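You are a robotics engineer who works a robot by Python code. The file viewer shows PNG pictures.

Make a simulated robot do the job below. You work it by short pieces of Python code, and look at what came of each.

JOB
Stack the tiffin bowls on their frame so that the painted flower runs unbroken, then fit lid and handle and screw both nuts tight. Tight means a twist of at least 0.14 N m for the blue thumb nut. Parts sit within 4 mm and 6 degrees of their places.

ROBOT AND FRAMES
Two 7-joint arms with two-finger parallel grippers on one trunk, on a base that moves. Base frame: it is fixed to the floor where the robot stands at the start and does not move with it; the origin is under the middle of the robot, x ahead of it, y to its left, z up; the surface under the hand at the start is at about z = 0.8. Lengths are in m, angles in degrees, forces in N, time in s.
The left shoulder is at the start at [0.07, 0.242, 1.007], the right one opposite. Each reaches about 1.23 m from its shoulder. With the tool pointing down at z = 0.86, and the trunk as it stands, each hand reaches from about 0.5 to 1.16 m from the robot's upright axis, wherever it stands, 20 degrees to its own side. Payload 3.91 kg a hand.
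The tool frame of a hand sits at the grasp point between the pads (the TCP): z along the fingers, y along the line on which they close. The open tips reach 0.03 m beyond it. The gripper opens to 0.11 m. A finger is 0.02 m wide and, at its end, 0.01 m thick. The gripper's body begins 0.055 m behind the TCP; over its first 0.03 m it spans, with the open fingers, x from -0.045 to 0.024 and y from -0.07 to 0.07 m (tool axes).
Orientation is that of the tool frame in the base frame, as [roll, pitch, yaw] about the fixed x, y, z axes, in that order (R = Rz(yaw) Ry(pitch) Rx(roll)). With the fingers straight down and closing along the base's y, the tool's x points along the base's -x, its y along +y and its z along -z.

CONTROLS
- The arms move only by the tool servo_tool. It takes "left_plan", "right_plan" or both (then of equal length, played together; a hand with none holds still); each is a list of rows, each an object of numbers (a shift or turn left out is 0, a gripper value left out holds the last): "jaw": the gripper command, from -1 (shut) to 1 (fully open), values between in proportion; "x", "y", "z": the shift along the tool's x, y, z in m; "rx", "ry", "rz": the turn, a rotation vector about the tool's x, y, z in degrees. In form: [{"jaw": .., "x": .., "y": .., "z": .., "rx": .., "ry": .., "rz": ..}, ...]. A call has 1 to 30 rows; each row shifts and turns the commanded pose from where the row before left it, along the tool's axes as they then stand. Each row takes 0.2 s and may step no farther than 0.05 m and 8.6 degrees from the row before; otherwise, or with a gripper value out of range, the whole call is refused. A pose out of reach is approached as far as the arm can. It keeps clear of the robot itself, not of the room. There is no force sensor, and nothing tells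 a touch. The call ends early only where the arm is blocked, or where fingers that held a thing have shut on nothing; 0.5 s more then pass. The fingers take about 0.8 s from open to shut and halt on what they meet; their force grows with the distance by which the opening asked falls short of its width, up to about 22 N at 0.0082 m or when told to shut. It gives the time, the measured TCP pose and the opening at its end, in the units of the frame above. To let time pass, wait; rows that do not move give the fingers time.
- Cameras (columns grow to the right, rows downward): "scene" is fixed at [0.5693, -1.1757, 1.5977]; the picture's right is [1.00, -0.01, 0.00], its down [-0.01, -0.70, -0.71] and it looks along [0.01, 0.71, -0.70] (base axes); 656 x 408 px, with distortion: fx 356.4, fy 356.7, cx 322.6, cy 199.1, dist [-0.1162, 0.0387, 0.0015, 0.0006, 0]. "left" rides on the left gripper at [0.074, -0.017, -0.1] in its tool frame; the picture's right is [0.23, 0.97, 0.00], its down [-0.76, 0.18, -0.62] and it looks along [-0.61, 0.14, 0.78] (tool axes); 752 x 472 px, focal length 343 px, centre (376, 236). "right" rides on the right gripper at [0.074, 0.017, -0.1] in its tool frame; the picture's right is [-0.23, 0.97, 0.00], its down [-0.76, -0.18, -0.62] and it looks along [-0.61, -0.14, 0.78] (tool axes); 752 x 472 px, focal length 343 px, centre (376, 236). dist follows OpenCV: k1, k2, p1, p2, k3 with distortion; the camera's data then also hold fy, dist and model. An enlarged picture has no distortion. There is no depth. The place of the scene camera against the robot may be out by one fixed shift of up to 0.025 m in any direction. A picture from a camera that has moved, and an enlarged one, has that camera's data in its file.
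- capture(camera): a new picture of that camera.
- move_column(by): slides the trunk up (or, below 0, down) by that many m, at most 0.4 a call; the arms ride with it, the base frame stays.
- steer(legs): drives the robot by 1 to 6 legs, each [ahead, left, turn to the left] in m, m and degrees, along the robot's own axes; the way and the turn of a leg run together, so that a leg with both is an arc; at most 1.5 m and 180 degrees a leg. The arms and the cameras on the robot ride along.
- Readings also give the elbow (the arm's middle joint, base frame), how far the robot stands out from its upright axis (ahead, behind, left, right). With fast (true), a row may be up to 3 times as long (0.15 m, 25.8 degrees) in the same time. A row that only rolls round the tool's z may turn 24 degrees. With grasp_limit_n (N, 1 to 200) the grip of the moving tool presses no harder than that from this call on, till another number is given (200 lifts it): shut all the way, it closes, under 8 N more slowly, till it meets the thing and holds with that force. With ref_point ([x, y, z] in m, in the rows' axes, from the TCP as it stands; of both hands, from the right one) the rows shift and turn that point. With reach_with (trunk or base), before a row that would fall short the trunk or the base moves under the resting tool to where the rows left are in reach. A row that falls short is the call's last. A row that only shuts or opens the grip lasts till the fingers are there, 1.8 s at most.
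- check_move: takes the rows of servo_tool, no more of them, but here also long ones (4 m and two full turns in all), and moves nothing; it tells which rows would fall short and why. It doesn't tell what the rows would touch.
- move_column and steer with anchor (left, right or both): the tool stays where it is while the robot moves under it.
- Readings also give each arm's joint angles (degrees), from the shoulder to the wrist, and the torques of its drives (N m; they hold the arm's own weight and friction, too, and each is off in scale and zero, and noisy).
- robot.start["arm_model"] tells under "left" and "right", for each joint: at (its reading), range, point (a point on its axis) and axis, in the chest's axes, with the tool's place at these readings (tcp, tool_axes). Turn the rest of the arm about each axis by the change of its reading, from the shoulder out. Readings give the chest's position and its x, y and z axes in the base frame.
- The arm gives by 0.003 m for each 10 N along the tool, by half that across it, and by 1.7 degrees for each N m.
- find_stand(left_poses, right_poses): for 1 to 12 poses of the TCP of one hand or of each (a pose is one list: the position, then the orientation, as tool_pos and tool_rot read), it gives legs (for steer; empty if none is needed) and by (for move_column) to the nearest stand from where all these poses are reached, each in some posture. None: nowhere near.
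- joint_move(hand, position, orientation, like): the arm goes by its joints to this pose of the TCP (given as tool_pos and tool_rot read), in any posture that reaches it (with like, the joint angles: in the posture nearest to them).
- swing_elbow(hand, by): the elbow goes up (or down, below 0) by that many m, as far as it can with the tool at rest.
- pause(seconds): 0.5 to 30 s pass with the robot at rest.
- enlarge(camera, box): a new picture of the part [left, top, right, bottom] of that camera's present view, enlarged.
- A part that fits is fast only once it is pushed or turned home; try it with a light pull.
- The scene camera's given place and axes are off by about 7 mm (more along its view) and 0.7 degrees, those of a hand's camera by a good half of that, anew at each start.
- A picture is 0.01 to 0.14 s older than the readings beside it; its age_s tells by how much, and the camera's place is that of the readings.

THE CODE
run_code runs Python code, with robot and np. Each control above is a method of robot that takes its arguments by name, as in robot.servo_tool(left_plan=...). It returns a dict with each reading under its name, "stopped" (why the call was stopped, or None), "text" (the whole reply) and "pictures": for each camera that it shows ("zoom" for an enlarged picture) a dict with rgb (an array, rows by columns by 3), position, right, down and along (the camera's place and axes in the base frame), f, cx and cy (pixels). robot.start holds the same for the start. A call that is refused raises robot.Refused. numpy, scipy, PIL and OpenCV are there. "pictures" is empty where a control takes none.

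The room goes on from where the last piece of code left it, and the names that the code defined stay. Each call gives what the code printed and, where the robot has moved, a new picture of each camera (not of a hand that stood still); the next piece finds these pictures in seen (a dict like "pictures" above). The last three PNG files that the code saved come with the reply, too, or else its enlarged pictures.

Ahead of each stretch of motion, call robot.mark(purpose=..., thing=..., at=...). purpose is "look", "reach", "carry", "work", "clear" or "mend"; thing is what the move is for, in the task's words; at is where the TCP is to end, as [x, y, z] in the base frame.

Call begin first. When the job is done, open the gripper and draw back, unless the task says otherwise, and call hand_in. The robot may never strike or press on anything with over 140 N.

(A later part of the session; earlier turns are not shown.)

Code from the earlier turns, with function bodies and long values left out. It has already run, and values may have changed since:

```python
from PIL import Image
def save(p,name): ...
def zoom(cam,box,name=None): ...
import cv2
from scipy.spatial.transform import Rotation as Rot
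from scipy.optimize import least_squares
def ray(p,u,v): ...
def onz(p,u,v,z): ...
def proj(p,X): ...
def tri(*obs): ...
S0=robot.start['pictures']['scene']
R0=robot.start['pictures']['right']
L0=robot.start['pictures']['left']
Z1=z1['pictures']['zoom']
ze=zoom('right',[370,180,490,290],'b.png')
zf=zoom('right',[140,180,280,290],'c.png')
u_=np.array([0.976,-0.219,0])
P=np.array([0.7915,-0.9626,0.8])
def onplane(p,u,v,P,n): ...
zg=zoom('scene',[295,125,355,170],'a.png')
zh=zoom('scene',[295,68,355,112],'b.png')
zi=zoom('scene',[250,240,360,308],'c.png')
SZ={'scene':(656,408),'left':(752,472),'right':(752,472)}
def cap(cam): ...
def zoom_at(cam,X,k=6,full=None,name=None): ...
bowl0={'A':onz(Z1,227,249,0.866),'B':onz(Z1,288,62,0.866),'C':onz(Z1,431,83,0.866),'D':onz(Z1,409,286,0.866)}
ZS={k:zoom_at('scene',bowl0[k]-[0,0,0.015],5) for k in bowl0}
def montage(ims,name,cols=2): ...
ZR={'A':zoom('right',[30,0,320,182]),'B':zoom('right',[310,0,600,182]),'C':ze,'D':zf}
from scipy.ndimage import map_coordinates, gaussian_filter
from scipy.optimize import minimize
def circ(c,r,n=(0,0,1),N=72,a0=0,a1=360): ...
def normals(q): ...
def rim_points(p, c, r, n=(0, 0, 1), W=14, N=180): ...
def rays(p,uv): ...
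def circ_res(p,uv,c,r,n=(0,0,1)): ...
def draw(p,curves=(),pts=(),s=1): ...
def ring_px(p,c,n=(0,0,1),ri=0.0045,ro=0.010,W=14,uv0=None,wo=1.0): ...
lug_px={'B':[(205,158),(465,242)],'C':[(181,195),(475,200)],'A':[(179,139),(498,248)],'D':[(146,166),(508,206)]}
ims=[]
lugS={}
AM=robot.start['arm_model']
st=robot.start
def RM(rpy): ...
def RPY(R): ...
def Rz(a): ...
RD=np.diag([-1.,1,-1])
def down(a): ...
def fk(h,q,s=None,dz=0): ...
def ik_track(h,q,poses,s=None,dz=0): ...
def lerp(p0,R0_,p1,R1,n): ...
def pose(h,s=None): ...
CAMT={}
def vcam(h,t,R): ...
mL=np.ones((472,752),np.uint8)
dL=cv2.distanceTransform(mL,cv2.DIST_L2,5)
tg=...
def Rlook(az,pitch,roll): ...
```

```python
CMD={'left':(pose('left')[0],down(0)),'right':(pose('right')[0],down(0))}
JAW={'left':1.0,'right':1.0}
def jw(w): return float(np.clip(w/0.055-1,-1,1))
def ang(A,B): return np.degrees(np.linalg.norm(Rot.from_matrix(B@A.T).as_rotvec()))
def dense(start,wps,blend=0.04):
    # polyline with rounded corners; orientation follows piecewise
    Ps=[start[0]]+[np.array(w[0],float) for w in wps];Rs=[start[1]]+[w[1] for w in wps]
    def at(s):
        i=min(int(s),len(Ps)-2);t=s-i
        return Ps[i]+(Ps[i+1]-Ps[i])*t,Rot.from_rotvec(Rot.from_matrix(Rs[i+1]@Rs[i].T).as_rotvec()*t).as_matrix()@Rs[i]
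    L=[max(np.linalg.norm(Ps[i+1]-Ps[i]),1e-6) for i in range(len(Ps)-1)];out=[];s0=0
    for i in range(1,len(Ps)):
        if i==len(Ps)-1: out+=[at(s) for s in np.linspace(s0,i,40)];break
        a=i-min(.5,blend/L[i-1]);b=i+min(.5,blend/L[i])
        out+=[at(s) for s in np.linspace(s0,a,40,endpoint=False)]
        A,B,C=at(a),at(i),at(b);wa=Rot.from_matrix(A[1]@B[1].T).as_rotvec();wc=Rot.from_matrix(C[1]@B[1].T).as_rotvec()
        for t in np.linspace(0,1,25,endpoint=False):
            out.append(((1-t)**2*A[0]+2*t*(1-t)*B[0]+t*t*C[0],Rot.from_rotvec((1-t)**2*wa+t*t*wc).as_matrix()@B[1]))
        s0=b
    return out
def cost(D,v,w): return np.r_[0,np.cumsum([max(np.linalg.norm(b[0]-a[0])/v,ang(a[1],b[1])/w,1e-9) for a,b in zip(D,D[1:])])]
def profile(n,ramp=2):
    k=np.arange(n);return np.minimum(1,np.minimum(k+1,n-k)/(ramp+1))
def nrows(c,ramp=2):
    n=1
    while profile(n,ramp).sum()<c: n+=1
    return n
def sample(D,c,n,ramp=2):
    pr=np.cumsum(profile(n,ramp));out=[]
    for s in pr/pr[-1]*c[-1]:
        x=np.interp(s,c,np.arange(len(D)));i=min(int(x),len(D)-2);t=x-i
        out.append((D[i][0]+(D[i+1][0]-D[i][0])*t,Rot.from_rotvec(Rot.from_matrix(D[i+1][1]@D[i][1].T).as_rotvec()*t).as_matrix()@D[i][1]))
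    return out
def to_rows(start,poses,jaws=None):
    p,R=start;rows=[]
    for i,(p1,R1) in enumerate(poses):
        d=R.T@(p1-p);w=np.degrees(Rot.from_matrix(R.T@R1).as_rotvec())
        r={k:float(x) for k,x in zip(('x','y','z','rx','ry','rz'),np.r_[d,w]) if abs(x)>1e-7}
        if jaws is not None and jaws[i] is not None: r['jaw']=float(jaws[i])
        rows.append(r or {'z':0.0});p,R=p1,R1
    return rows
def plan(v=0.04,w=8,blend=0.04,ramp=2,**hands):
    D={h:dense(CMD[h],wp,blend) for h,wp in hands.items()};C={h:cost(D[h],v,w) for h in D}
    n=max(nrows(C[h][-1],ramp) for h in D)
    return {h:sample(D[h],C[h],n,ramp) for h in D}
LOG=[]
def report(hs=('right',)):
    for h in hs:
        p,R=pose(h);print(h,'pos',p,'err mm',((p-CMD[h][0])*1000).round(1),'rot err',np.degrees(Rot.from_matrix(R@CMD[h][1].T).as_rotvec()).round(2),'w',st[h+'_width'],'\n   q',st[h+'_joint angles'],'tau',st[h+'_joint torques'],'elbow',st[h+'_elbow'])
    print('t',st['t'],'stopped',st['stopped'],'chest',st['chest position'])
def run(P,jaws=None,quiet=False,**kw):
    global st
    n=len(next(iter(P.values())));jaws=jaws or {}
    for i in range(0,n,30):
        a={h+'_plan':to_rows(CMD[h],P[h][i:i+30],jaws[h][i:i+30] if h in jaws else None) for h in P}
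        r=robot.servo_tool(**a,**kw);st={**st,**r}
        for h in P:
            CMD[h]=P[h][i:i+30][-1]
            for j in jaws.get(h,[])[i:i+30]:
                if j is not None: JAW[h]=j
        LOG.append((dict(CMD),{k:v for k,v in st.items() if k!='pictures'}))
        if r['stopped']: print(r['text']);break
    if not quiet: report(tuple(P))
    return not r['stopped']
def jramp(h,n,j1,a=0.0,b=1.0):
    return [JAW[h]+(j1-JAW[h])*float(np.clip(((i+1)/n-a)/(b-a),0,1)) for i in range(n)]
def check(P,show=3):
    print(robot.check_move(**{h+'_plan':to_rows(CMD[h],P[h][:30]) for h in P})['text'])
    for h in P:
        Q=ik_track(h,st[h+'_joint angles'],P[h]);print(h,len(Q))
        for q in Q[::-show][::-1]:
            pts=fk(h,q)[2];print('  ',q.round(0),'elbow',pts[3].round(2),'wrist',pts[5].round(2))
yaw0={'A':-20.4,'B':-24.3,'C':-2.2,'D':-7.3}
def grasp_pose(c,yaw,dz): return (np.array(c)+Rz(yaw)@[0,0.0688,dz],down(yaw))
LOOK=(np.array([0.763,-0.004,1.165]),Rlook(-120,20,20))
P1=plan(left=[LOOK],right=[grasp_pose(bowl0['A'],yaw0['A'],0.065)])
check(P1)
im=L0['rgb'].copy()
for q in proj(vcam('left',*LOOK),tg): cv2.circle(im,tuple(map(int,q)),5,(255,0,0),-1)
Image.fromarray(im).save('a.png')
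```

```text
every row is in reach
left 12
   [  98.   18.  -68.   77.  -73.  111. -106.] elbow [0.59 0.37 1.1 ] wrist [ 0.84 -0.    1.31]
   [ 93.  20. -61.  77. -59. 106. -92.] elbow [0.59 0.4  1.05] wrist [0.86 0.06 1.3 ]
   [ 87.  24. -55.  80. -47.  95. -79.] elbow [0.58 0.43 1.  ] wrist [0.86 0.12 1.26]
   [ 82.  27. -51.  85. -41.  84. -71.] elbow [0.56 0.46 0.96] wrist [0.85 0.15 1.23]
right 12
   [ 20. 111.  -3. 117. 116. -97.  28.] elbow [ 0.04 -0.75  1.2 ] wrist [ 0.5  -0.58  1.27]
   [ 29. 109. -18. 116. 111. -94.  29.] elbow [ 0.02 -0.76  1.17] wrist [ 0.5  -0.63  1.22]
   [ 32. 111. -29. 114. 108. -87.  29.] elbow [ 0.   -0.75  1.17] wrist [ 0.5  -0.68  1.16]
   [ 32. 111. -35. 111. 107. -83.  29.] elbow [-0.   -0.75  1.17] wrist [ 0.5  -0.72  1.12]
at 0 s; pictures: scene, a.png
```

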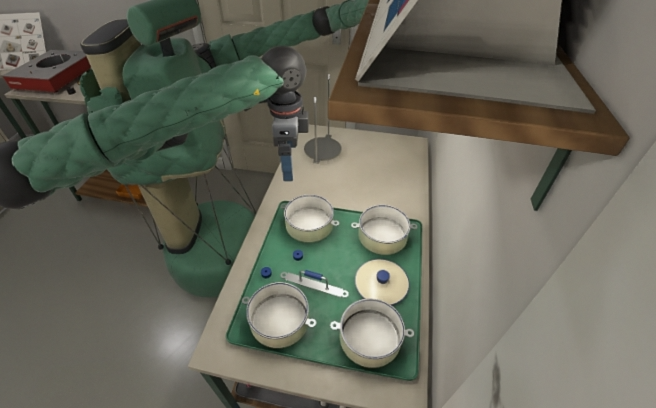

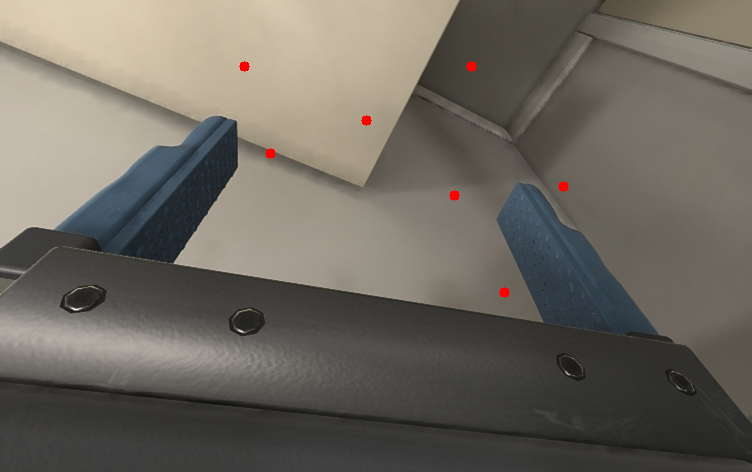

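```python
tg2=np.vstack([tg[:5],circ([0.582,-0.094,1.075],0.07,N=12)]);wt=np.r_[.6,.6,1.2,1.2,1.2,np.ones(12)]
for cpos in [(0.79,0.06,1.27),(0.80,0.04,1.25),(0.79,0.06,1.23)]:
  rr=[]
  for az in range(-150,-80,5):
    for pt in range(0,45,5):
      for ro in range(-40,61,10):
        R=Rlook(az,pt,ro);t=np.array(cpos)-R@CAMT['left'][0];q=proj(vcam('left',t,R),tg2)
        m=map_coordinates(dL,q[:,::-1].T,order=0)*wt;rr.append((round(float(m.min()),1),cpos,az,pt,ro,t.round(3).tolist()))
  rr.sort(reverse=True);print(*rr[:6],sep='\n')
```

```text
(25.9, (0.79, 0.06, 1.27), -130, 15, 40, [0.764, -0.023, 1.179])
(25.0, (0.79, 0.06, 1.27), -125, 15, 40, [0.772, -0.025, 1.179])
(24.4, (0.79, 0.06, 1.27), -105, 20, 20, [0.78, -0.009, 1.165])
(24.4, (0.79, 0.06, 1.27), -115, 15, 30, [0.776, -0.02, 1.174])
(19.6, (0.79, 0.06, 1.27), -130, 10, 50, [0.767, -0.037, 1.193])
(19.0, (0.79, 0.06, 1.27), -120, 20, 30, [0.774, -0.011, 1.168])
(35.0, (0.8, 0.04, 1.25), -120, 15, 30, [0.779, -0.039, 1.154])
(32.4, (0.8, 0.04, 1.25), -115, 20, 20, [0.778, -0.026, 1.145])
(31.0, (0.8, 0.04, 1.25), -120, 20, 20, [0.773, -0.024, 1.145])
(29.6, (0.8, 0.04, 1.25), -130, 10, 40, [0.769, -0.048, 1.166])
(26.6, (0.8, 0.04, 1.25), -125, 10, 40, [0.777, -0.051, 1.166])
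(18.0, (0.8, 0.04, 1.25), -125, 15, 30, [0.772, -0.037, 1.154])
(35.8, (0.79, 0.06, 1.23), -110, 15, 20, [0.771, -0.016, 1.132])
(28.0, (0.79, 0.06, 1.23), -115, 15, 20, [0.765, -0.014, 1.132])
(28.0, (0.79, 0.06, 1.23), -125, 5, 40, [0.763, -0.037, 1.154])
(27.0, (0.79, 0.06, 1.23), -115, 10, 30, [0.773, -0.027, 1.141])
(26.0, (0.79, 0.06, 1.23), -120, 10, 30, [0.765, -0.026, 1.141])
(25.0, (0.79, 0.06, 1.23), -130, 10, 40, [0.759, -0.028, 1.146])
at 0 s; pictures: none, as the robot has not moved
```

```python
LOOK=(np.array([0.778,-0.026,1.145]),Rlook(-115,20,20))
P1=plan(left=[LOOK]);check(P1,6)
robot.mark(purpose='look',thing='painted flower on the bowls and the frame rods',at=LOOK[0].tolist())
run(P1)
L1=cap('left');t,R=pose('left');print(R.T@(L1['position']-t))
zp={k:zoom_at('left',bowl0[k]+Rz(yaw0[k])@[0,0.02,-0.02],5.5 if k in 'AD' else 4,L1) for k in 'ABCD'}
montage([zp[k] for k in 'ABCD'],'a.png')
```

```text
every row is in reach
left 13
   [ 101.   16.  -72.   78.  -81.  112. -113.] elbow [0.59 0.36 1.12] wrist [ 0.82 -0.04  1.31]
   [ 92.  20. -60.  77. -59. 102. -89.] elbow [0.59 0.4  1.04] wrist [0.86 0.06 1.28]
   [ 80.  26. -52.  85. -46.  80. -69.] elbow [0.57 0.45 0.95] wrist [0.85 0.14 1.21]
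left pos [ 0.7759 -0.0249  1.1464] err mm [-2.1  1.1  1.4] rot err [ 0.18 -0.06 -0.1 ] w 0.1097 
   q [87.9, 30.4, -63.1, 86.6, -36.0, 74.1, -74.7] tau [49.17, -4.62, 8.35, 1.43, 1.53, -0.4, -0.7] elbow [0.5524, 0.4889, 1.004]
t 3.7 stopped None chest [0.0081, -0.0027, 1.0052]
[ 0.0729 -0.0175 -0.1   ]
at 4 s; pictures: scene, left, a.png
```

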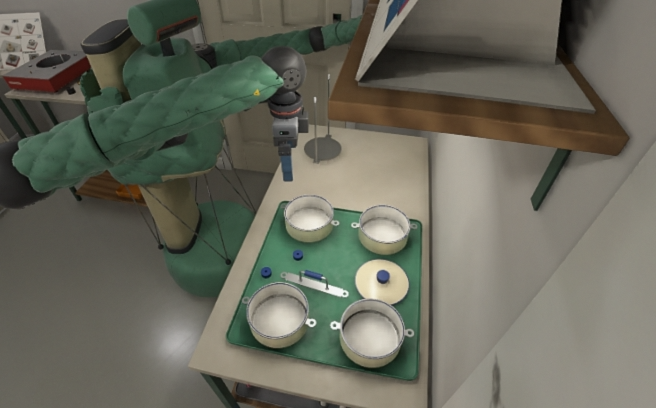

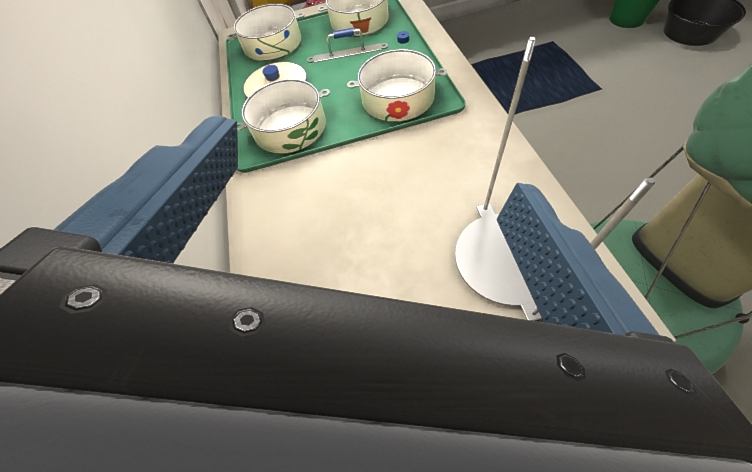

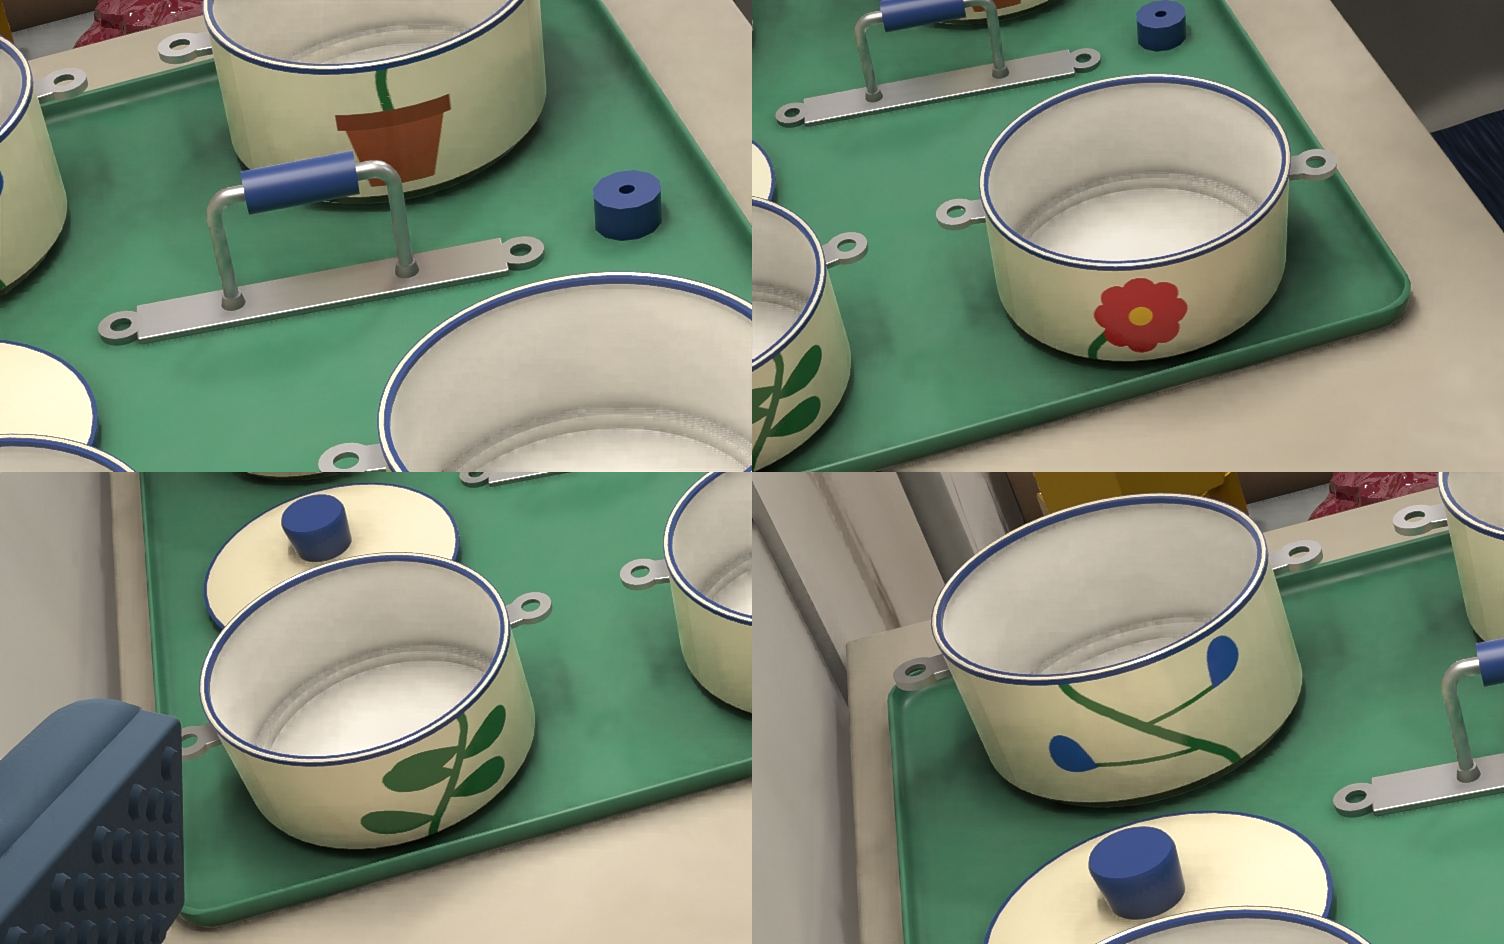

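```python
ims=[]
for k in 'BDCA':
    c=bowl0[k].copy()
    for W in (24,10,6):
        a=rim_points(zp[k],c,0.0688,W=W)
        c=least_squares(lambda x:np.r_[circ_res(zp[k],a,x,0.0688),0.2*(x[2]-0.866)],c,loss='soft_l1',f_scale=0.0003).x
    print(k,c,c-bowl0[k],len(a))
    th,zz=np.meshgrid(np.radians(yaw0[k]+90+np.linspace(-55,55,440)),np.linspace(0,-0.055,180))
    X=np.c_[c[0]+0.07*np.cos(th.ravel()),c[1]+0.07*np.sin(th.ravel()),c[2]+zz.ravel()]
    q=proj(zp[k],X).reshape(180,440,2).astype(np.float32)
    ims.append(cv2.remap(zp[k]['rgb'],q[...,0],q[...,1],cv2.INTER_LINEAR))
montage(ims,'a.png',1)
tipN,e=tri((L1,532,38),(zh,236,269));print(tipN,e)
tipF,e=tri((L1,651,181),(zh,362,58));print(tipF,e)
bN,e=tri((L1,486,208),(zg,249,334));print(bN,e)
bF,e=tri((L1,534,314),(zg,359,98));print(bF,e)
zt=[zoom_at('left',X,6,L1) for X in (tipN,tipF,bN,bF)]
montage(zt,'b.png')
```

```text
B [ 0.5394 -0.4695  0.8751] [0.0006 0.0103 0.0096] 180
D [ 0.6853 -0.8137  0.8765] [0.0036 0.0136 0.0096] 180
C [ 0.7491 -0.514   0.8752] [0.0005 0.0125 0.0079] 164
A [ 0.4748 -0.7719  0.875 ] [0.0026 0.009  0.0094] 73
[ 0.5542 -0.179   1.0654] [0.0044, 0.0044]
[ 0.6007 -0.0157  1.0642] [0.0049, 0.0049]
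[ 0.5546 -0.1784  0.8094] [0.0047, 0.0047]
[ 0.602  -0.0157  0.8079] [0.0043, 0.0043]
at 4 s; pictures: a.png, b.png
```

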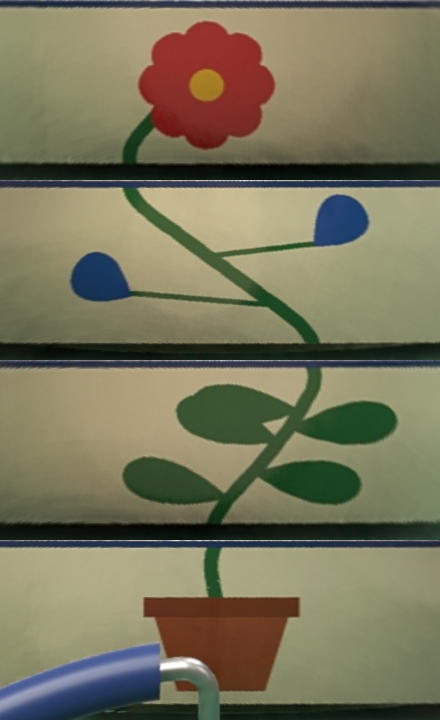

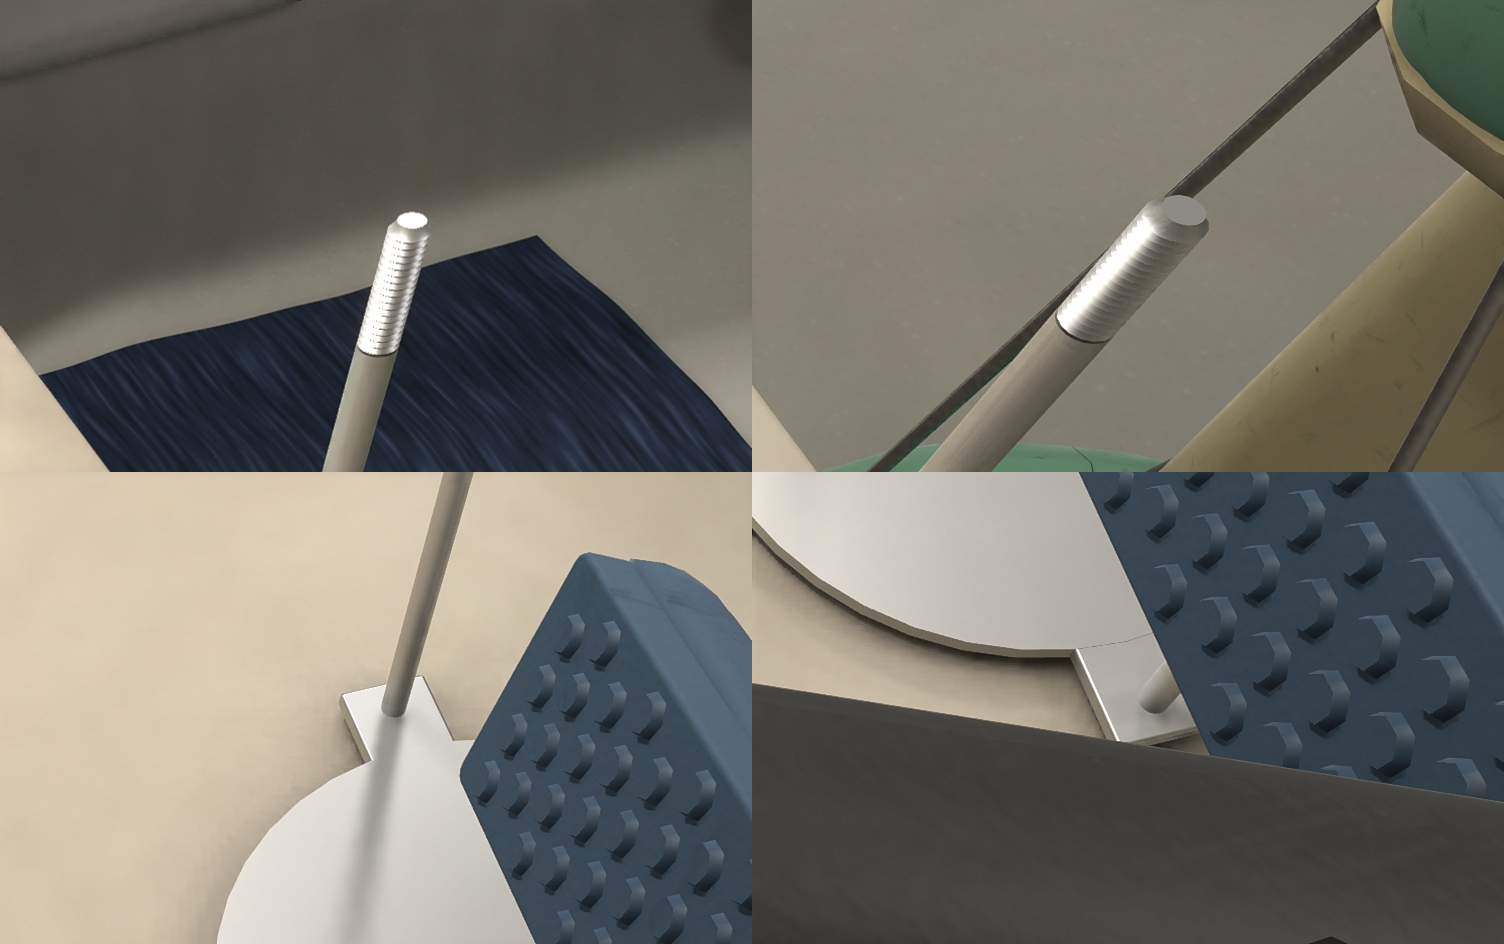

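```python
VIEWS={};OBS=[];RIMS=[]
def add_view(name,cam,p):
    VIEWS[name]=dict(cam=cam,o=np.array(p['position']),A=Rot.from_matrix(np.c_[p['right'],p['down'],p['along']]).as_matrix(),p=p,cmd=CMD.get(cam),tcp=pose(cam) if cam!='scene' else None)
def nrm(p,uv): return (np.array(uv,float)-[p['cx'],p['cy']])/p['f']
def add(v,l,p,uv,s=1.0): OBS.append((v,l,nrm(p,uv),s))
R1=cap('right');print(R1['position']-R0['position'],R1['along']-R0['along'])
add_view('S','scene',S0);add_view('R1','right',R1);add_view('L1','left',L1)
LM={}
for k in 'ABCD':
    for i in (0,1):
        add('S',k+str(i),ZS[k],lugS[k][i]);LM[k+str(i)]=onz(ZS[k],*lugS[k][i],0.8545)
    RIMS.append(('S',k,nrm(ZS[k],rim_points(ZS[k],bowl0[k],0.0688,W=8)[::5])))
for l,uv in(('H0',(205,211)),('H1',(564,322))):
    u,_=ring_px(zi,onz(zi,*uv,0.812),W=3);add('S',l,zi,u);LM[l]=onz(zi,*u,0.812)
for l,uv in(('N1',(287,84)),('N2',(97,188))):
    u,_=ring_px(zi,onz(zi,*uv,0.8224),W=2,ri=0.0032,ro=0.0135);add('S',l,zi,u);LM[l]=onz(zi,*u,0.8224)
LM.update(TN=tipN,TF=tipF,BN=bN,BF=bF)
def crop(p,u,q=(),r=60,s=2,label=None):
    M=np.array([[s,0,(r-u[0])*s],[0,s,(r-u[1])*s]],float);im=cv2.warpAffine(p['rgb'],M,(int(2*r*s),int(2*r*s)),flags=cv2.INTER_CUBIC)
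    for x in list(q)+[u]: cv2.circle(im,tuple(int(round(a)) for a in (np.array(x)-u+r)*s),1,(255,0,255),-1)
    if label: cv2.putText(im,label,(3,14),0,0.5,(255,255,0),1)
    return im
def radii(l): return dict(ri=0.0032,ro=0.0135) if l[0]=='N' else dict(ri=0.0045,ro=0.0097)
def find(v,l,X,W=20,corr=lambda p:p):
    cam=VIEWS[v]['cam'];z=zoom_at(cam,X,6,corr(VIEWS[v]['p']));zc_=corr(z)
    u,q=ring_px(zc_,X,W=W,**radii(l));r=max(30,np.abs(q-u).max()*1.3)
    return (v,l,z,u),crop(z,u,q[::3],r,100/r,v+l)
cand=[];ims=[]
for l in ['A1','B1','C0','D0','H0','H1','N1']:
    o,im=find('R1',l,LM[l]);cand.append(o);ims.append(im)
for l in ['A1','B0','B1','C0','D0','D1','H0','H1','N1']:
    o,im=find('L1',l,LM[l]+[0.002,0.011,0.009]);cand.append(o);ims.append(im)
montage(ims,'a.png',6)
zbN=zoom_at('right',bN,6,R1)
pts=[('L1','TN',zt[0],(411.5,219.5)),('L1','TF',zt[1],(431.5,210.5)),('L1','BN',zt[2],(393,237)),('L1','BF',zt[3],(401,230)),('S','TN',zh,(236,269)),('S','TF',zh,(362,58)),('S','BN',zg,(248.5,333)),('S','BF',zg,(358.5,98)),('R1','BN',zbN,(663,118))]
montage([crop(p,np.array(u),[],30,5,v+l) for v,l,p,u in pts],'b.png',5);save(zbN,'c.png')
```

```text
[-0.0001 -0.0001 -0.0003] [-0.0007  0.0007 -0.0007]
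at 4 s; pictures: a.png, b.png, c.png
```

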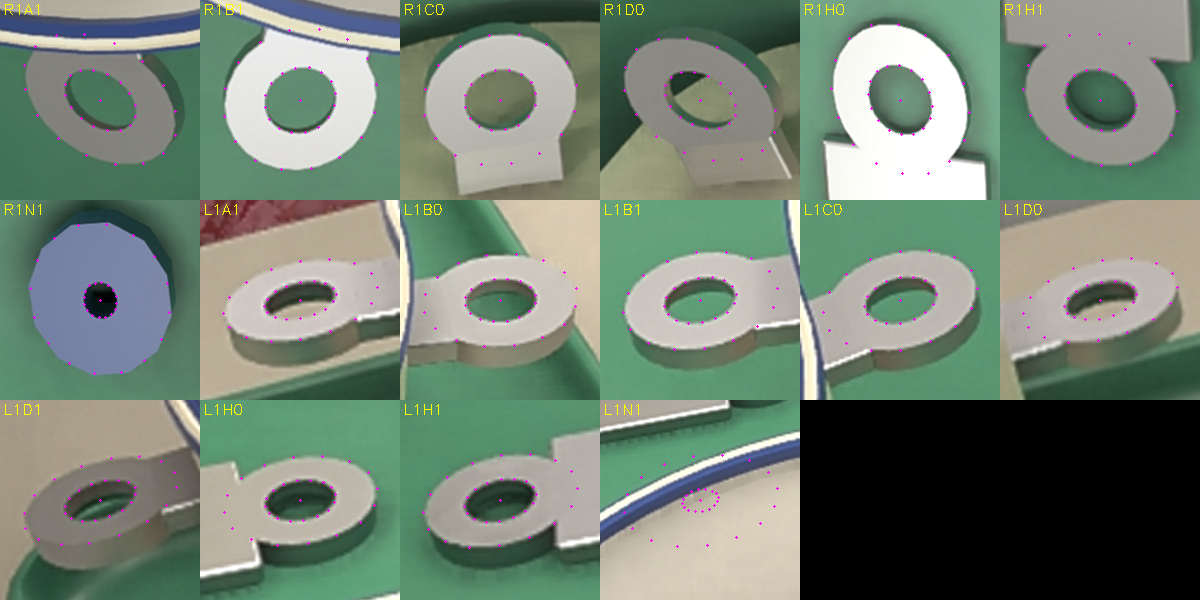

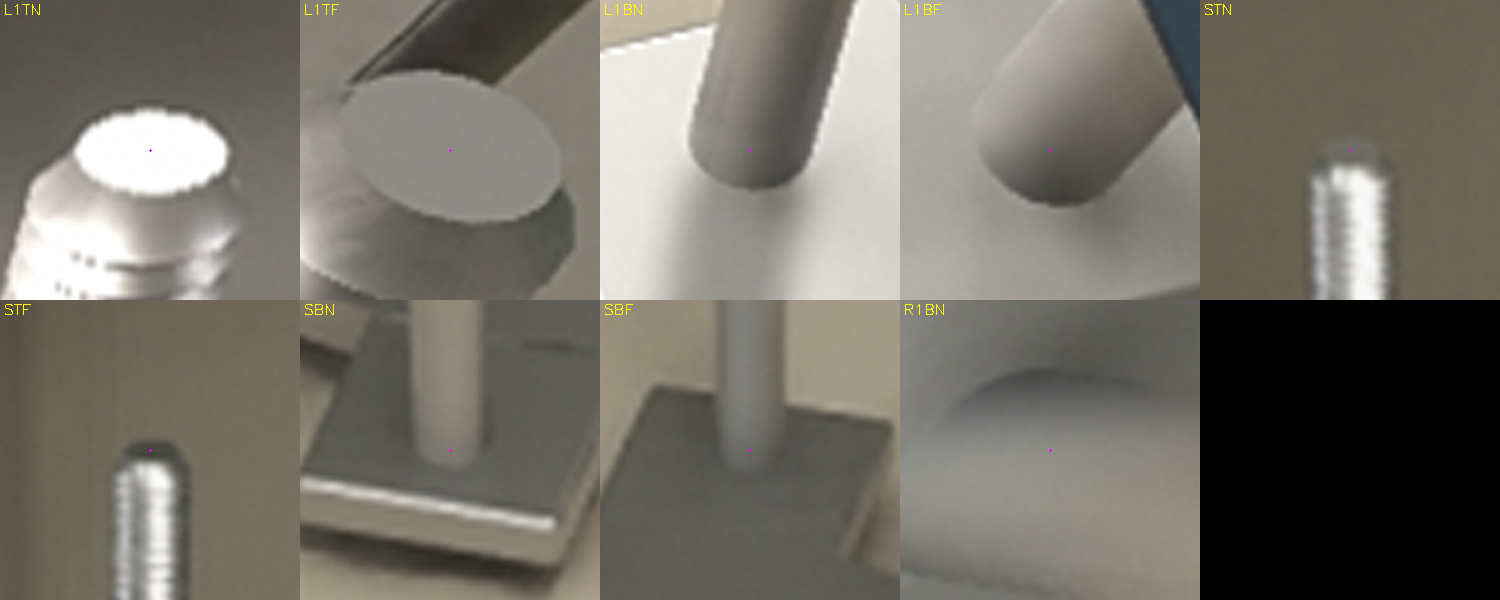

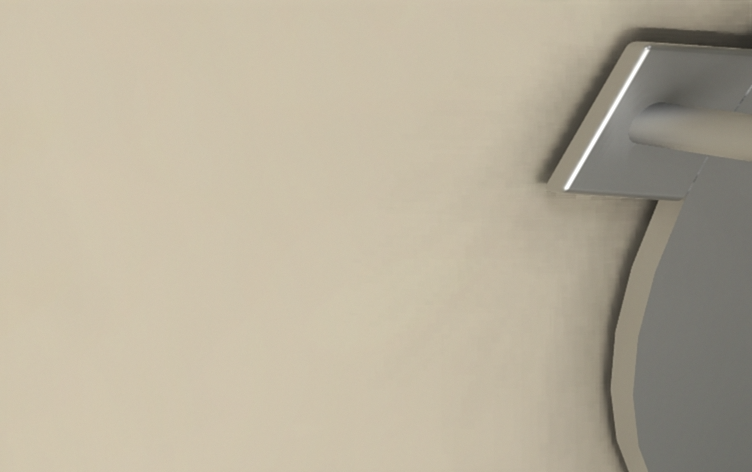

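```python
for v,l,z,u in cand[:-1]: add(v,l,z,u,2.0 if (v,l) in(('L1','A1'),('L1','D0'),('L1','D1')) else 1.0)
pts[-1]=('R1','BN',zbN,(651,123));pts[1]=('L1','TF',zt[1],(431.5,210));pts[2]=('L1','BN',zt[2],(393,234.5));pts[3]=('L1','BF',zt[3],(400.5,227.5));pts[4]=('S','TN',zh,(236,268.3));pts[5]=('S','TF',zh,(362.5,57.7));pts[6]=('S','BN',zg,(248.3,331.8));pts[7]=('S','BF',zg,(358.5,97.7))
for v,l,p,u in pts: add(v,l,p,u,(3.0 if v=='R1' else 2.0) if l[0]=='B' else 1.0)
o,im=find('L1','N2',LM['N2']+[0.002,0.011,0.009]);add(*o)
for k in 'ABCD':
    LM['c'+k]=bowl0[k].copy()
    z=zoom('right',{'A':[30,0,320,182],'B':[310,0,600,182],'C':[370,180,490,290],'D':[140,180,280,290]}[k])
    RIMS.append(('R1',k,nrm(z,rim_points(z,bowl0[k],0.0688,W=10)[::5])))
    RIMS.append(('L1',k,nrm(zp[k],rim_points(zp[k],bowl0[k]+[0.002,0.011,0.009],0.0688,W=12)[::5])))
CAL={c:np.zeros(6) for c in('scene','left','right')};VD={};GEO=dict(R=0.0688,S=0.165)
def campose(cam,o,A,cal=None,vd=None):
    d=(cal or CAL)[cam];A2=A@Rot.from_rotvec(d[3:]).as_matrix();o2=o+A@d[:3]
    if vd is not None: o2=o2+vd[:3];A2=Rot.from_rotvec(vd[3:]).as_matrix()@A2
    return o2,A2
def fix(cam,p,v=None):
    A=Rot.from_matrix(np.c_[p['right'],p['down'],p['along']]).as_matrix()
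    o,A=campose(cam,np.array(p['position']),A,None,VD.get(v));return {**p,'position':o,'right':A[:,0],'down':A[:,1],'along':A[:,2]}
EXTRA=[]
def BA(verbose=True,show=('TN','TF','BN','cA','cB','cC','cD')):
    vs=[v for v in VIEWS if VIEWS[v]['cam']!='scene'];ls=list(LM)
    x0=np.r_[np.concatenate([CAL[c] for c in CAL]),np.concatenate([VD.get(v,np.zeros(6)) for v in vs]),np.concatenate([LM[l] for l in ls]),GEO['R'],GEO['S']]
    def un(x):
        cal={c:x[6*i:6*i+6] for i,c in enumerate(CAL)};vd={v:x[18+6*i:24+6*i] for i,v in enumerate(vs)};k=18+6*len(vs)
        return cal,vd,{l:x[k+3*i:k+3*i+3] for i,l in enumerate(ls)},x[-2],x[-1]
    def F(x):
        cal,vd,lm,R,S=un(x);r=[];cp={v:campose(V['cam'],V['o'],V['A'],cal,vd.get(v)) for v,V in VIEWS.items()}
        for v,l,n,s in OBS:
            o,A=cp[v];X=A.T@(lm[l]-o);r.append((X[:2]/X[2]-n)/(s*np.hypot(0.00035,0.00006/X[2])))
        for v,k,n in RIMS:
            o,A=cp[v];d=np.c_[n,np.ones(len(n))]@A.T;c=lm['c'+k];X=o+d*((c[2]-o[2])/d[:,2])[:,None];r.append((np.linalg.norm(X-c,axis=1)-R)/0.0005)
        r+=[cal['scene'][:3]/0.012,cal['scene'][3:]/0.010]
        for c in('left','right'): r+=[cal[c][:3]/0.003,cal[c][3:]/0.005]
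        for v in vs: r+=[vd[v][:3]/0.0005,vd[v][3:]/0.001]
        for k in 'ABCD':
            r.append([(lm['c'+k][2]-lm['cA'][2])/0.0002,(lm[k+'0'][2]-lm['A1'][2])/0.0002,(lm[k+'1'][2]-lm['A1'][2])/0.0002,(np.linalg.norm(lm[k+'0']-lm[k+'1'])-S)/0.0001])
            r.append(((lm[k+'0']+lm[k+'1'])/2-lm['c'+k])[:2]/0.0001)
        r.append([(np.linalg.norm(lm[a]-lm[b])-S)/0.0001 for a,b in(('H0','H1'),('TN','TF'))]+[(lm[a][2]-lm[b][2])/0.0002 for a,b in(('H0','H1'),('TN','TF'),('BN','BF'),('N1','N2'))])
        r+=[(lm['TN']-lm['BN'])[:2]/0.0002,(lm['TF']-lm['BF'])[:2]/0.0002]
        for e in EXTRA: r.append(e(cp,lm,cal,vd))
        return np.concatenate(r)
    f=least_squares(F,x0,x_scale=0.001,loss='soft_l1',f_scale=2.0,max_nfev=40)
    cal,vd,lm,R,S=un(f.x);CAL.update(cal);VD.update(vd);LM.update(lm);GEO.update(R=R,S=S)
    sd=un(np.sqrt(np.diag(np.linalg.pinv(f.jac.T@f.jac))))
    if verbose:
        ro=f.fun[:2*len(OBS)].reshape(-1,2);print('cost',f.cost,'rms',ro.std(),GEO,[(OBS[i][:2],ro[i].round(1)) for i in range(len(OBS)) if abs(ro[i]).max()>2.5])
        for c in CAL: print(c,(CAL[c][:3]*1e3).round(1),np.degrees(CAL[c][3:]).round(2),'sd',(sd[0][c][:3]*1e3).round(1),np.degrees(sd[0][c][3:]).round(2))
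        for v in vs: print(v,(VD[v][:3]*1e3).round(1),np.degrees(VD[v][3:]).round(2))
        for l in show: print(l,LM[l],(sd[2][l]*1e3).round(1))
        print({k:round(float(np.degrees(np.arctan2(*(LM[b]-LM[a])[1::-1]))),2) for k,a,b in [(k,k+'0',k+'1') for k in 'ABCDH']+[('T','TN','TF')]})
BA()
```

```text
cost 10.23403007263523 rms 0.2307281571349629 {'R': np.float64(0.06971086301519795), 'S': np.float64(0.16706384262125687)} []
scene [  4.7  -1.7 -10.1] [-0.01 -0.43 -0.01] sd [3.7 3.3 6.1] [0.04 0.13 0.13]
left [-1.2  1.   4. ] [-0.12  0.14  0.12] sd [2.5 2.8 2.9] [0.06 0.11 0.16]
right [ 1.5  0.4 -3.7] [ 0.43  0.06 -0.28] sd [2.8 2.4 2.7] [0.08 0.12 0.15]
R1 [-0.   0.   0.1] [-0.    0.01  0.01]
L1 [ 0.  -0.  -0.1] [ 0.01 -0.   -0.01]
TN [ 0.5538 -0.1754  1.0654] [2.3 2.4 2.6]
TF [ 0.6    -0.0148  1.0654] [2.4 2.8 2.6]
BN [ 0.5538 -0.1754  0.8096] [2.3 2.4 3.4]
cA [ 0.4693 -0.7821  0.8641] [2.9 3.8 3.2]
cB [ 0.5351 -0.477   0.8642] [2.4 2.6 3.2]
cC [ 0.7478 -0.5228  0.8642] [2.5 2.7 3.2]
cD [ 0.682  -0.828   0.8642] [2.9 4.  3.2]
{'A': -20.17, 'B': -24.14, 'C': -2.18, 'D': -7.19, 'H': -19.99, 'T': 73.96}
at 4 s; pictures: 053_zoom.png, 054_zoom.png, 055_zoom.png
```

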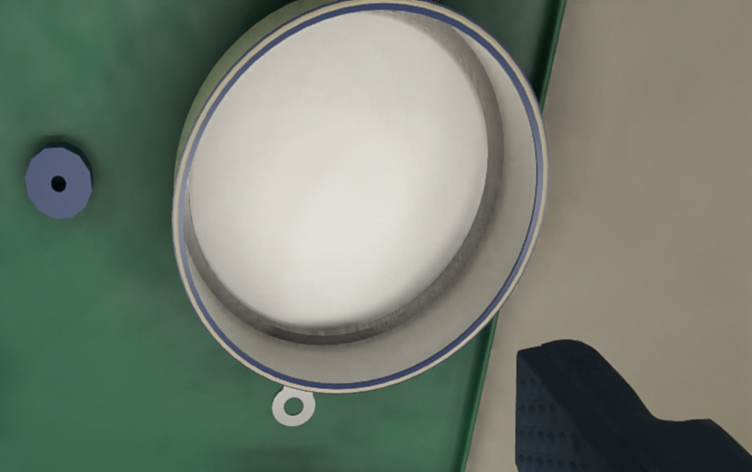

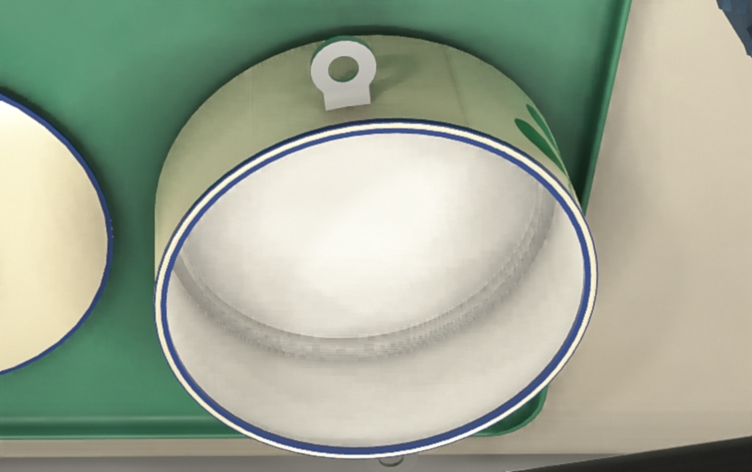

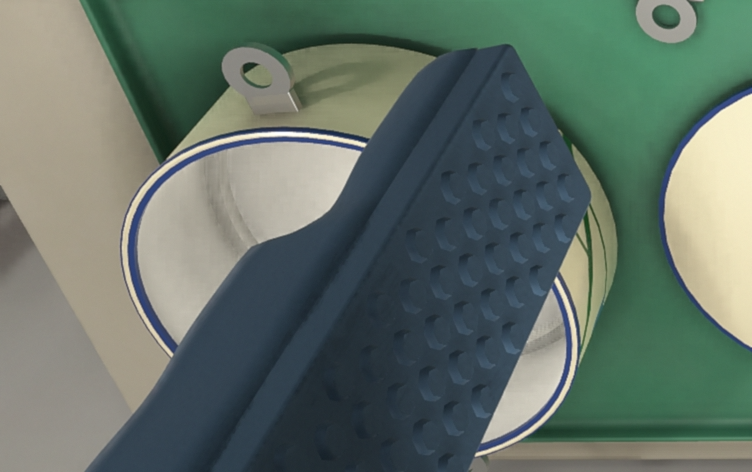

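```python
fr=[zoom('right',[175,170,300,249]),zoom('right',[465,120,590,199]),zoom('left',[165,100,290,179]),zoom('left',[455,165,580,244])]
ims=[]
for p,h,sg in zip(fr,['right','right','left','left'],[-1,1,-1,1]):
    t,R=pose(h);pf=fix(h,p)
    X=np.array([[x,sg*st[h+'_width']/2,0.03] for x in np.linspace(-.01,.01,21)]+[[x,sg*st[h+'_width']/2,z] for x in(-.01,.01) for z in np.linspace(0,.03,16)])@R.T+t
    ims.append(draw(pf,[X]))
montage(ims,'a.png')
```

```text
at 4 s; pictures: a.png
```

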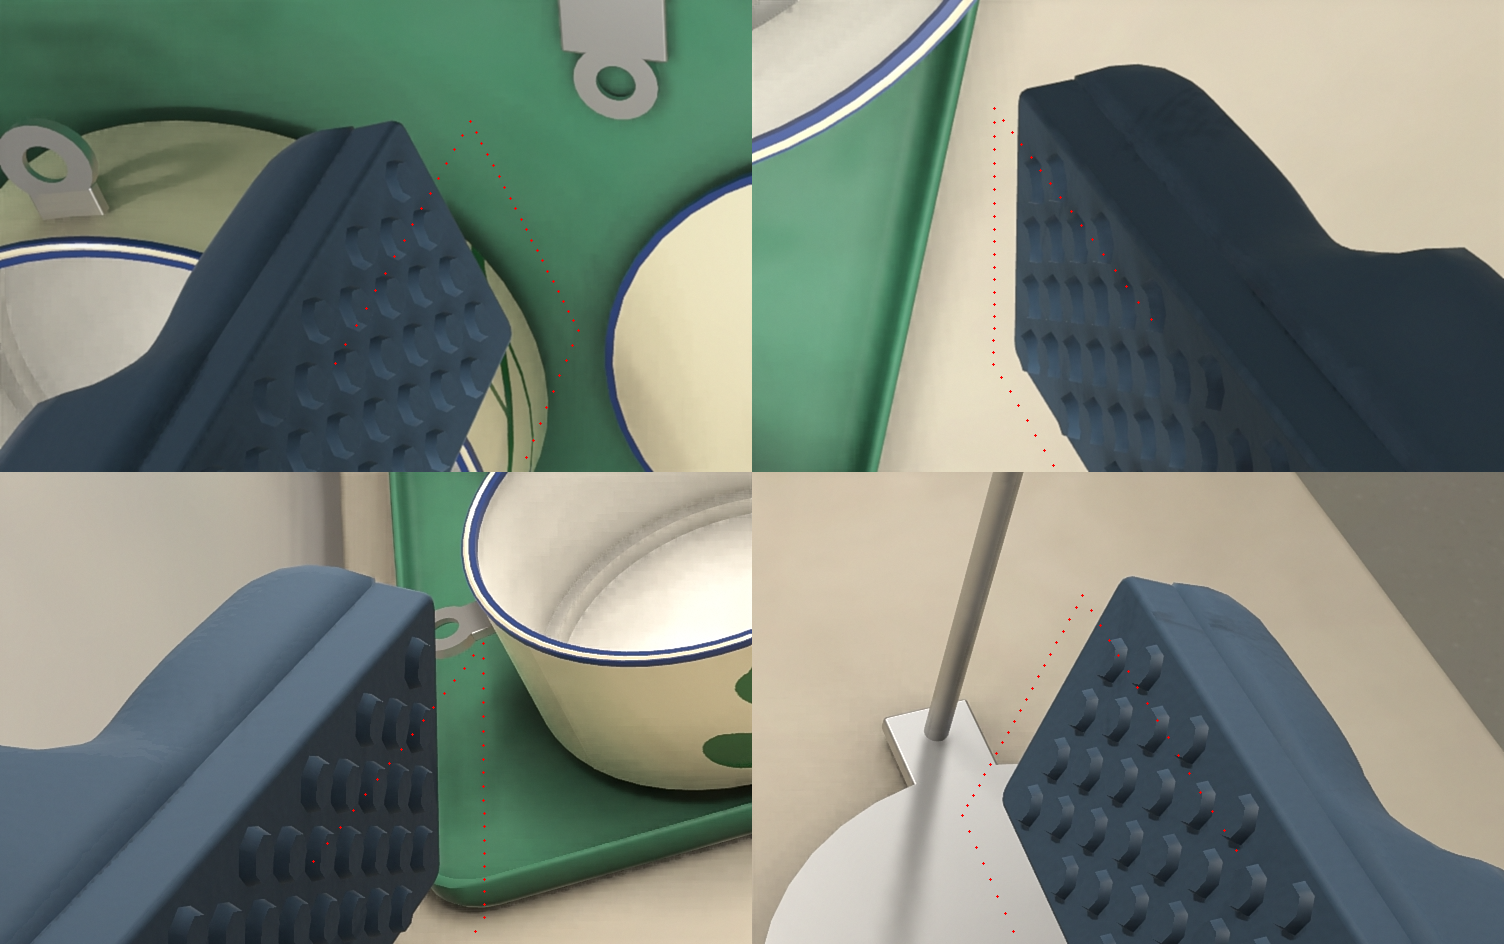

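```python
t,R=pose('right');print(R.T@(R1['position']-t),R.T@VIEWS['R1']['A'])
t,R=pose('left');print(R.T@VIEWS['L1']['A'])
def nomA(sg):
    a=-np.array([0.074,sg*0.0173,-0.0954]);a/=np.linalg.norm(a);r=np.array([-sg*0.0173,0.074,0]);r/=np.linalg.norm(r);return np.c_[r,np.cross(a,r),a]
NOM={'right':(np.array([0.074,0.0173,-0.1]),nomA(1)),'left':(np.array([0.074,-0.0173,-0.1]),nomA(-1))};print(NOM)
FC=[('right',fr[0],(1,-1),(400,118)),('right',fr[0],(-1,-1),(513,332)),('right',fr[1],(1,1),(268,88)),('right',fr[1],(-1,1),(263,354)),
    ('left',fr[2],(1,-1),(434,127)),('left',fr[2],(-1,-1),(439,404)),('left',fr[3],(1,1),(375,101)),('left',fr[3],(-1,1),(248,328))]
LM['pad']=np.array([0.01,0.056,0.03])
def e_pad(cp,lm,cal,vd):
    r=[(lm['pad']-[0.01,0.056,0.03])/[0.0005,0.001,0.001]]
    for h,p,(sx,sy),uv in FC:
        o,A=campose(h,*NOM[h],cal);X=A.T@(lm['pad']*[sx,sy,1]-o);r.append((X[:2]/X[2]-nrm(p,uv))/0.003)
    return np.concatenate(r)
EXTRA.append(e_pad);BA(show=('pad','TN','TF','BN','cA'))
def yaw_of(a,b): return float(np.degrees(np.arctan2(*(LM[b]-LM[a])[1::-1])))
def grasp_pose(k,dz):
    y=yaw_of(k+'0',k+'1');return (LM['c'+k]+Rz(y)@[0,GEO['R'],dz],down(y))
def tcp_from(h,p,v=None):
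    A=Rot.from_matrix(np.c_[p['right'],p['down'],p['along']]).as_matrix();o=np.array(p['position'])
    if v in VD: o=o+VD[v][:3];A=Rot.from_rotvec(VD[v][3:]).as_matrix()@A
    R=A@NOM[h][1].T;return o-R@NOM[h][0],R
print(tcp_from('right',R1)[0],RPY(tcp_from('right',R1)[1]),CMD['right'][0])
g=grasp_pose('A',0.06)
Pn=plan(right=[g]);n=len(Pn['right'])
robot.mark(purpose='reach',thing='tiffin bowl with the painted pot',at=grasp_pose('A',-0.006)[0].tolist())
run(Pn,{'right':jramp('right',n,jw(0.04))})
R2=cap('right');print(tcp_from('right',R2)[0]-CMD['right'][0])
```

```text
[ 0.0729  0.015  -0.1002] [[-0.2272 -0.7616 -0.6069]
 [ 0.9739 -0.1761 -0.1435]
 [ 0.0024 -0.6237  0.7817]]
[[ 0.2278 -0.7622 -0.6059]
 [ 0.9737  0.1791  0.1408]
 [ 0.0012 -0.6221  0.7829]]
{'right': (array([ 0.074 ,  0.0173, -0.1   ]), array([[-0.2276, -0.7616, -0.6067],
       [ 0.9737, -0.1781, -0.1418],
       [ 0.    , -0.6231,  0.7822]])), 'left': (array([ 0.074 , -0.0173, -0.1   ]), array([[ 0.2276, -0.7616, -0.6067],
       [ 0.9737,  0.1781,  0.1418],
       [ 0.    , -0.6231,  0.7822]]))}
cost 13.904042097718612 rms 0.23227816398555917 {'R': np.float64(0.06972534770491155), 'S': np.float64(0.16709005926608286)} []
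scene [10.2  0.7 -9. ] [-0.01 -0.57 -0.16] sd [1.9 1.3 2.8] [0.04 0.08 0.07]
left [-1.6  3.1  6.2] [-0.15  0.03 -0.05] sd [0.4 0.6 1.8] [0.06 0.08 0.09]
right [0.9 1.7 0.3] [ 0.43  0.18 -0.45] sd [0.3 0.6 1.7] [0.08 0.09 0.09]
R1 [-0.1  0.1 -0.1] [0.01 0.02 0.01]
L1 [ 0.1 -0.1  0.1] [-0.  0.  0.]
pad [0.01   0.0574 0.0305] [0.2 0.7 0.9]
TN [ 0.5557 -0.1762  1.0627] [0.6 1.  1.2]
TF [ 0.6013 -0.0154  1.0626] [0.6 1.3 1.2]
BN [ 0.5556 -0.1762  0.8069] [0.6 1.  1. ]
cA [ 0.4733 -0.7834  0.8614] [1.3 1.  0.9]
{'A': -19.96, 'B': -23.93, 'C': -1.97, 'D': -6.98, 'H': -19.77, 'T': 74.16}
[ 0.5059 -0.5442  1.1221] [-179.9571   -0.0891 -179.9721] [ 0.5048 -0.5417  1.1221]
right pos [ 0.4962 -0.7169  0.9238] err mm [-0.9  1.   2.4] rot err [ 0.15 -0.16 -0.14] w 0.04 
   q [32.8, 112.9, -36.3, 112.6, 107.1, -81.0, 28.3] tau [13.22, 34.8, 21.04, -5.35, -0.17, 0.31, -0.32] elbow [-0.0088, -0.7478, 1.1827]
t 6.5 stopped None chest [0.0079, -0.0028, 1.0061]
[-0.0005  0.0009  0.0031]
at 7 s; pictures: scene, right
```

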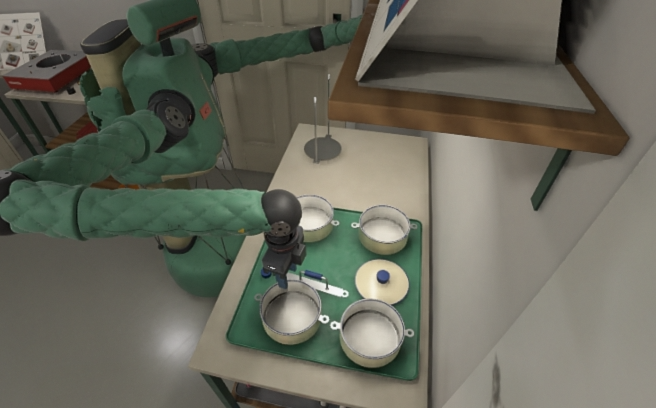

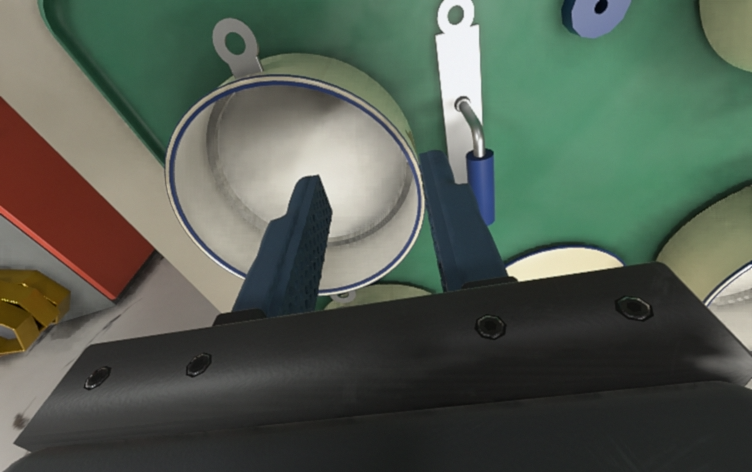

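```python
def radii(l): return dict(ri=0.003,ro=0.0135) if l[0]=='N' else dict(ri=0.0046,ro=0.0097)
add_view('R2','right',R2);fxR=lambda p:fix('right',p);fxL=lambda p:fix('left',p);fxS=lambda p:fix('scene',p)
ims=[];cand=[]
for l in ['A0','H0','N1']:
    o,im=find('R2',l,LM[l],24,fxR);cand.append(o);ims.append(im)
z=zoom('right',[110,65,490,304]);a=rim_points(fxR(z),LM['cA'],GEO['R'],W=12)
t,R=tcp_from('right',R2)
f2=[zoom_at('right',t+R@[0,sg*0.0224,0.03],6,fxR(R2)) for sg in(-1,1)]
i2=[draw(fxR(p),[np.array([[x,sg*0.0224,0.0305] for x in np.linspace(-.01,.01,21)])@R.T+t]) for p,sg in zip(f2,(-1,1))]
montage(ims,'a.png',3);montage(i2+[draw(fxR(z),[circ(LM['cA'],GEO['R'])],a)],'b.png')
```

```text
at 7 s; pictures: a.png, b.png
```

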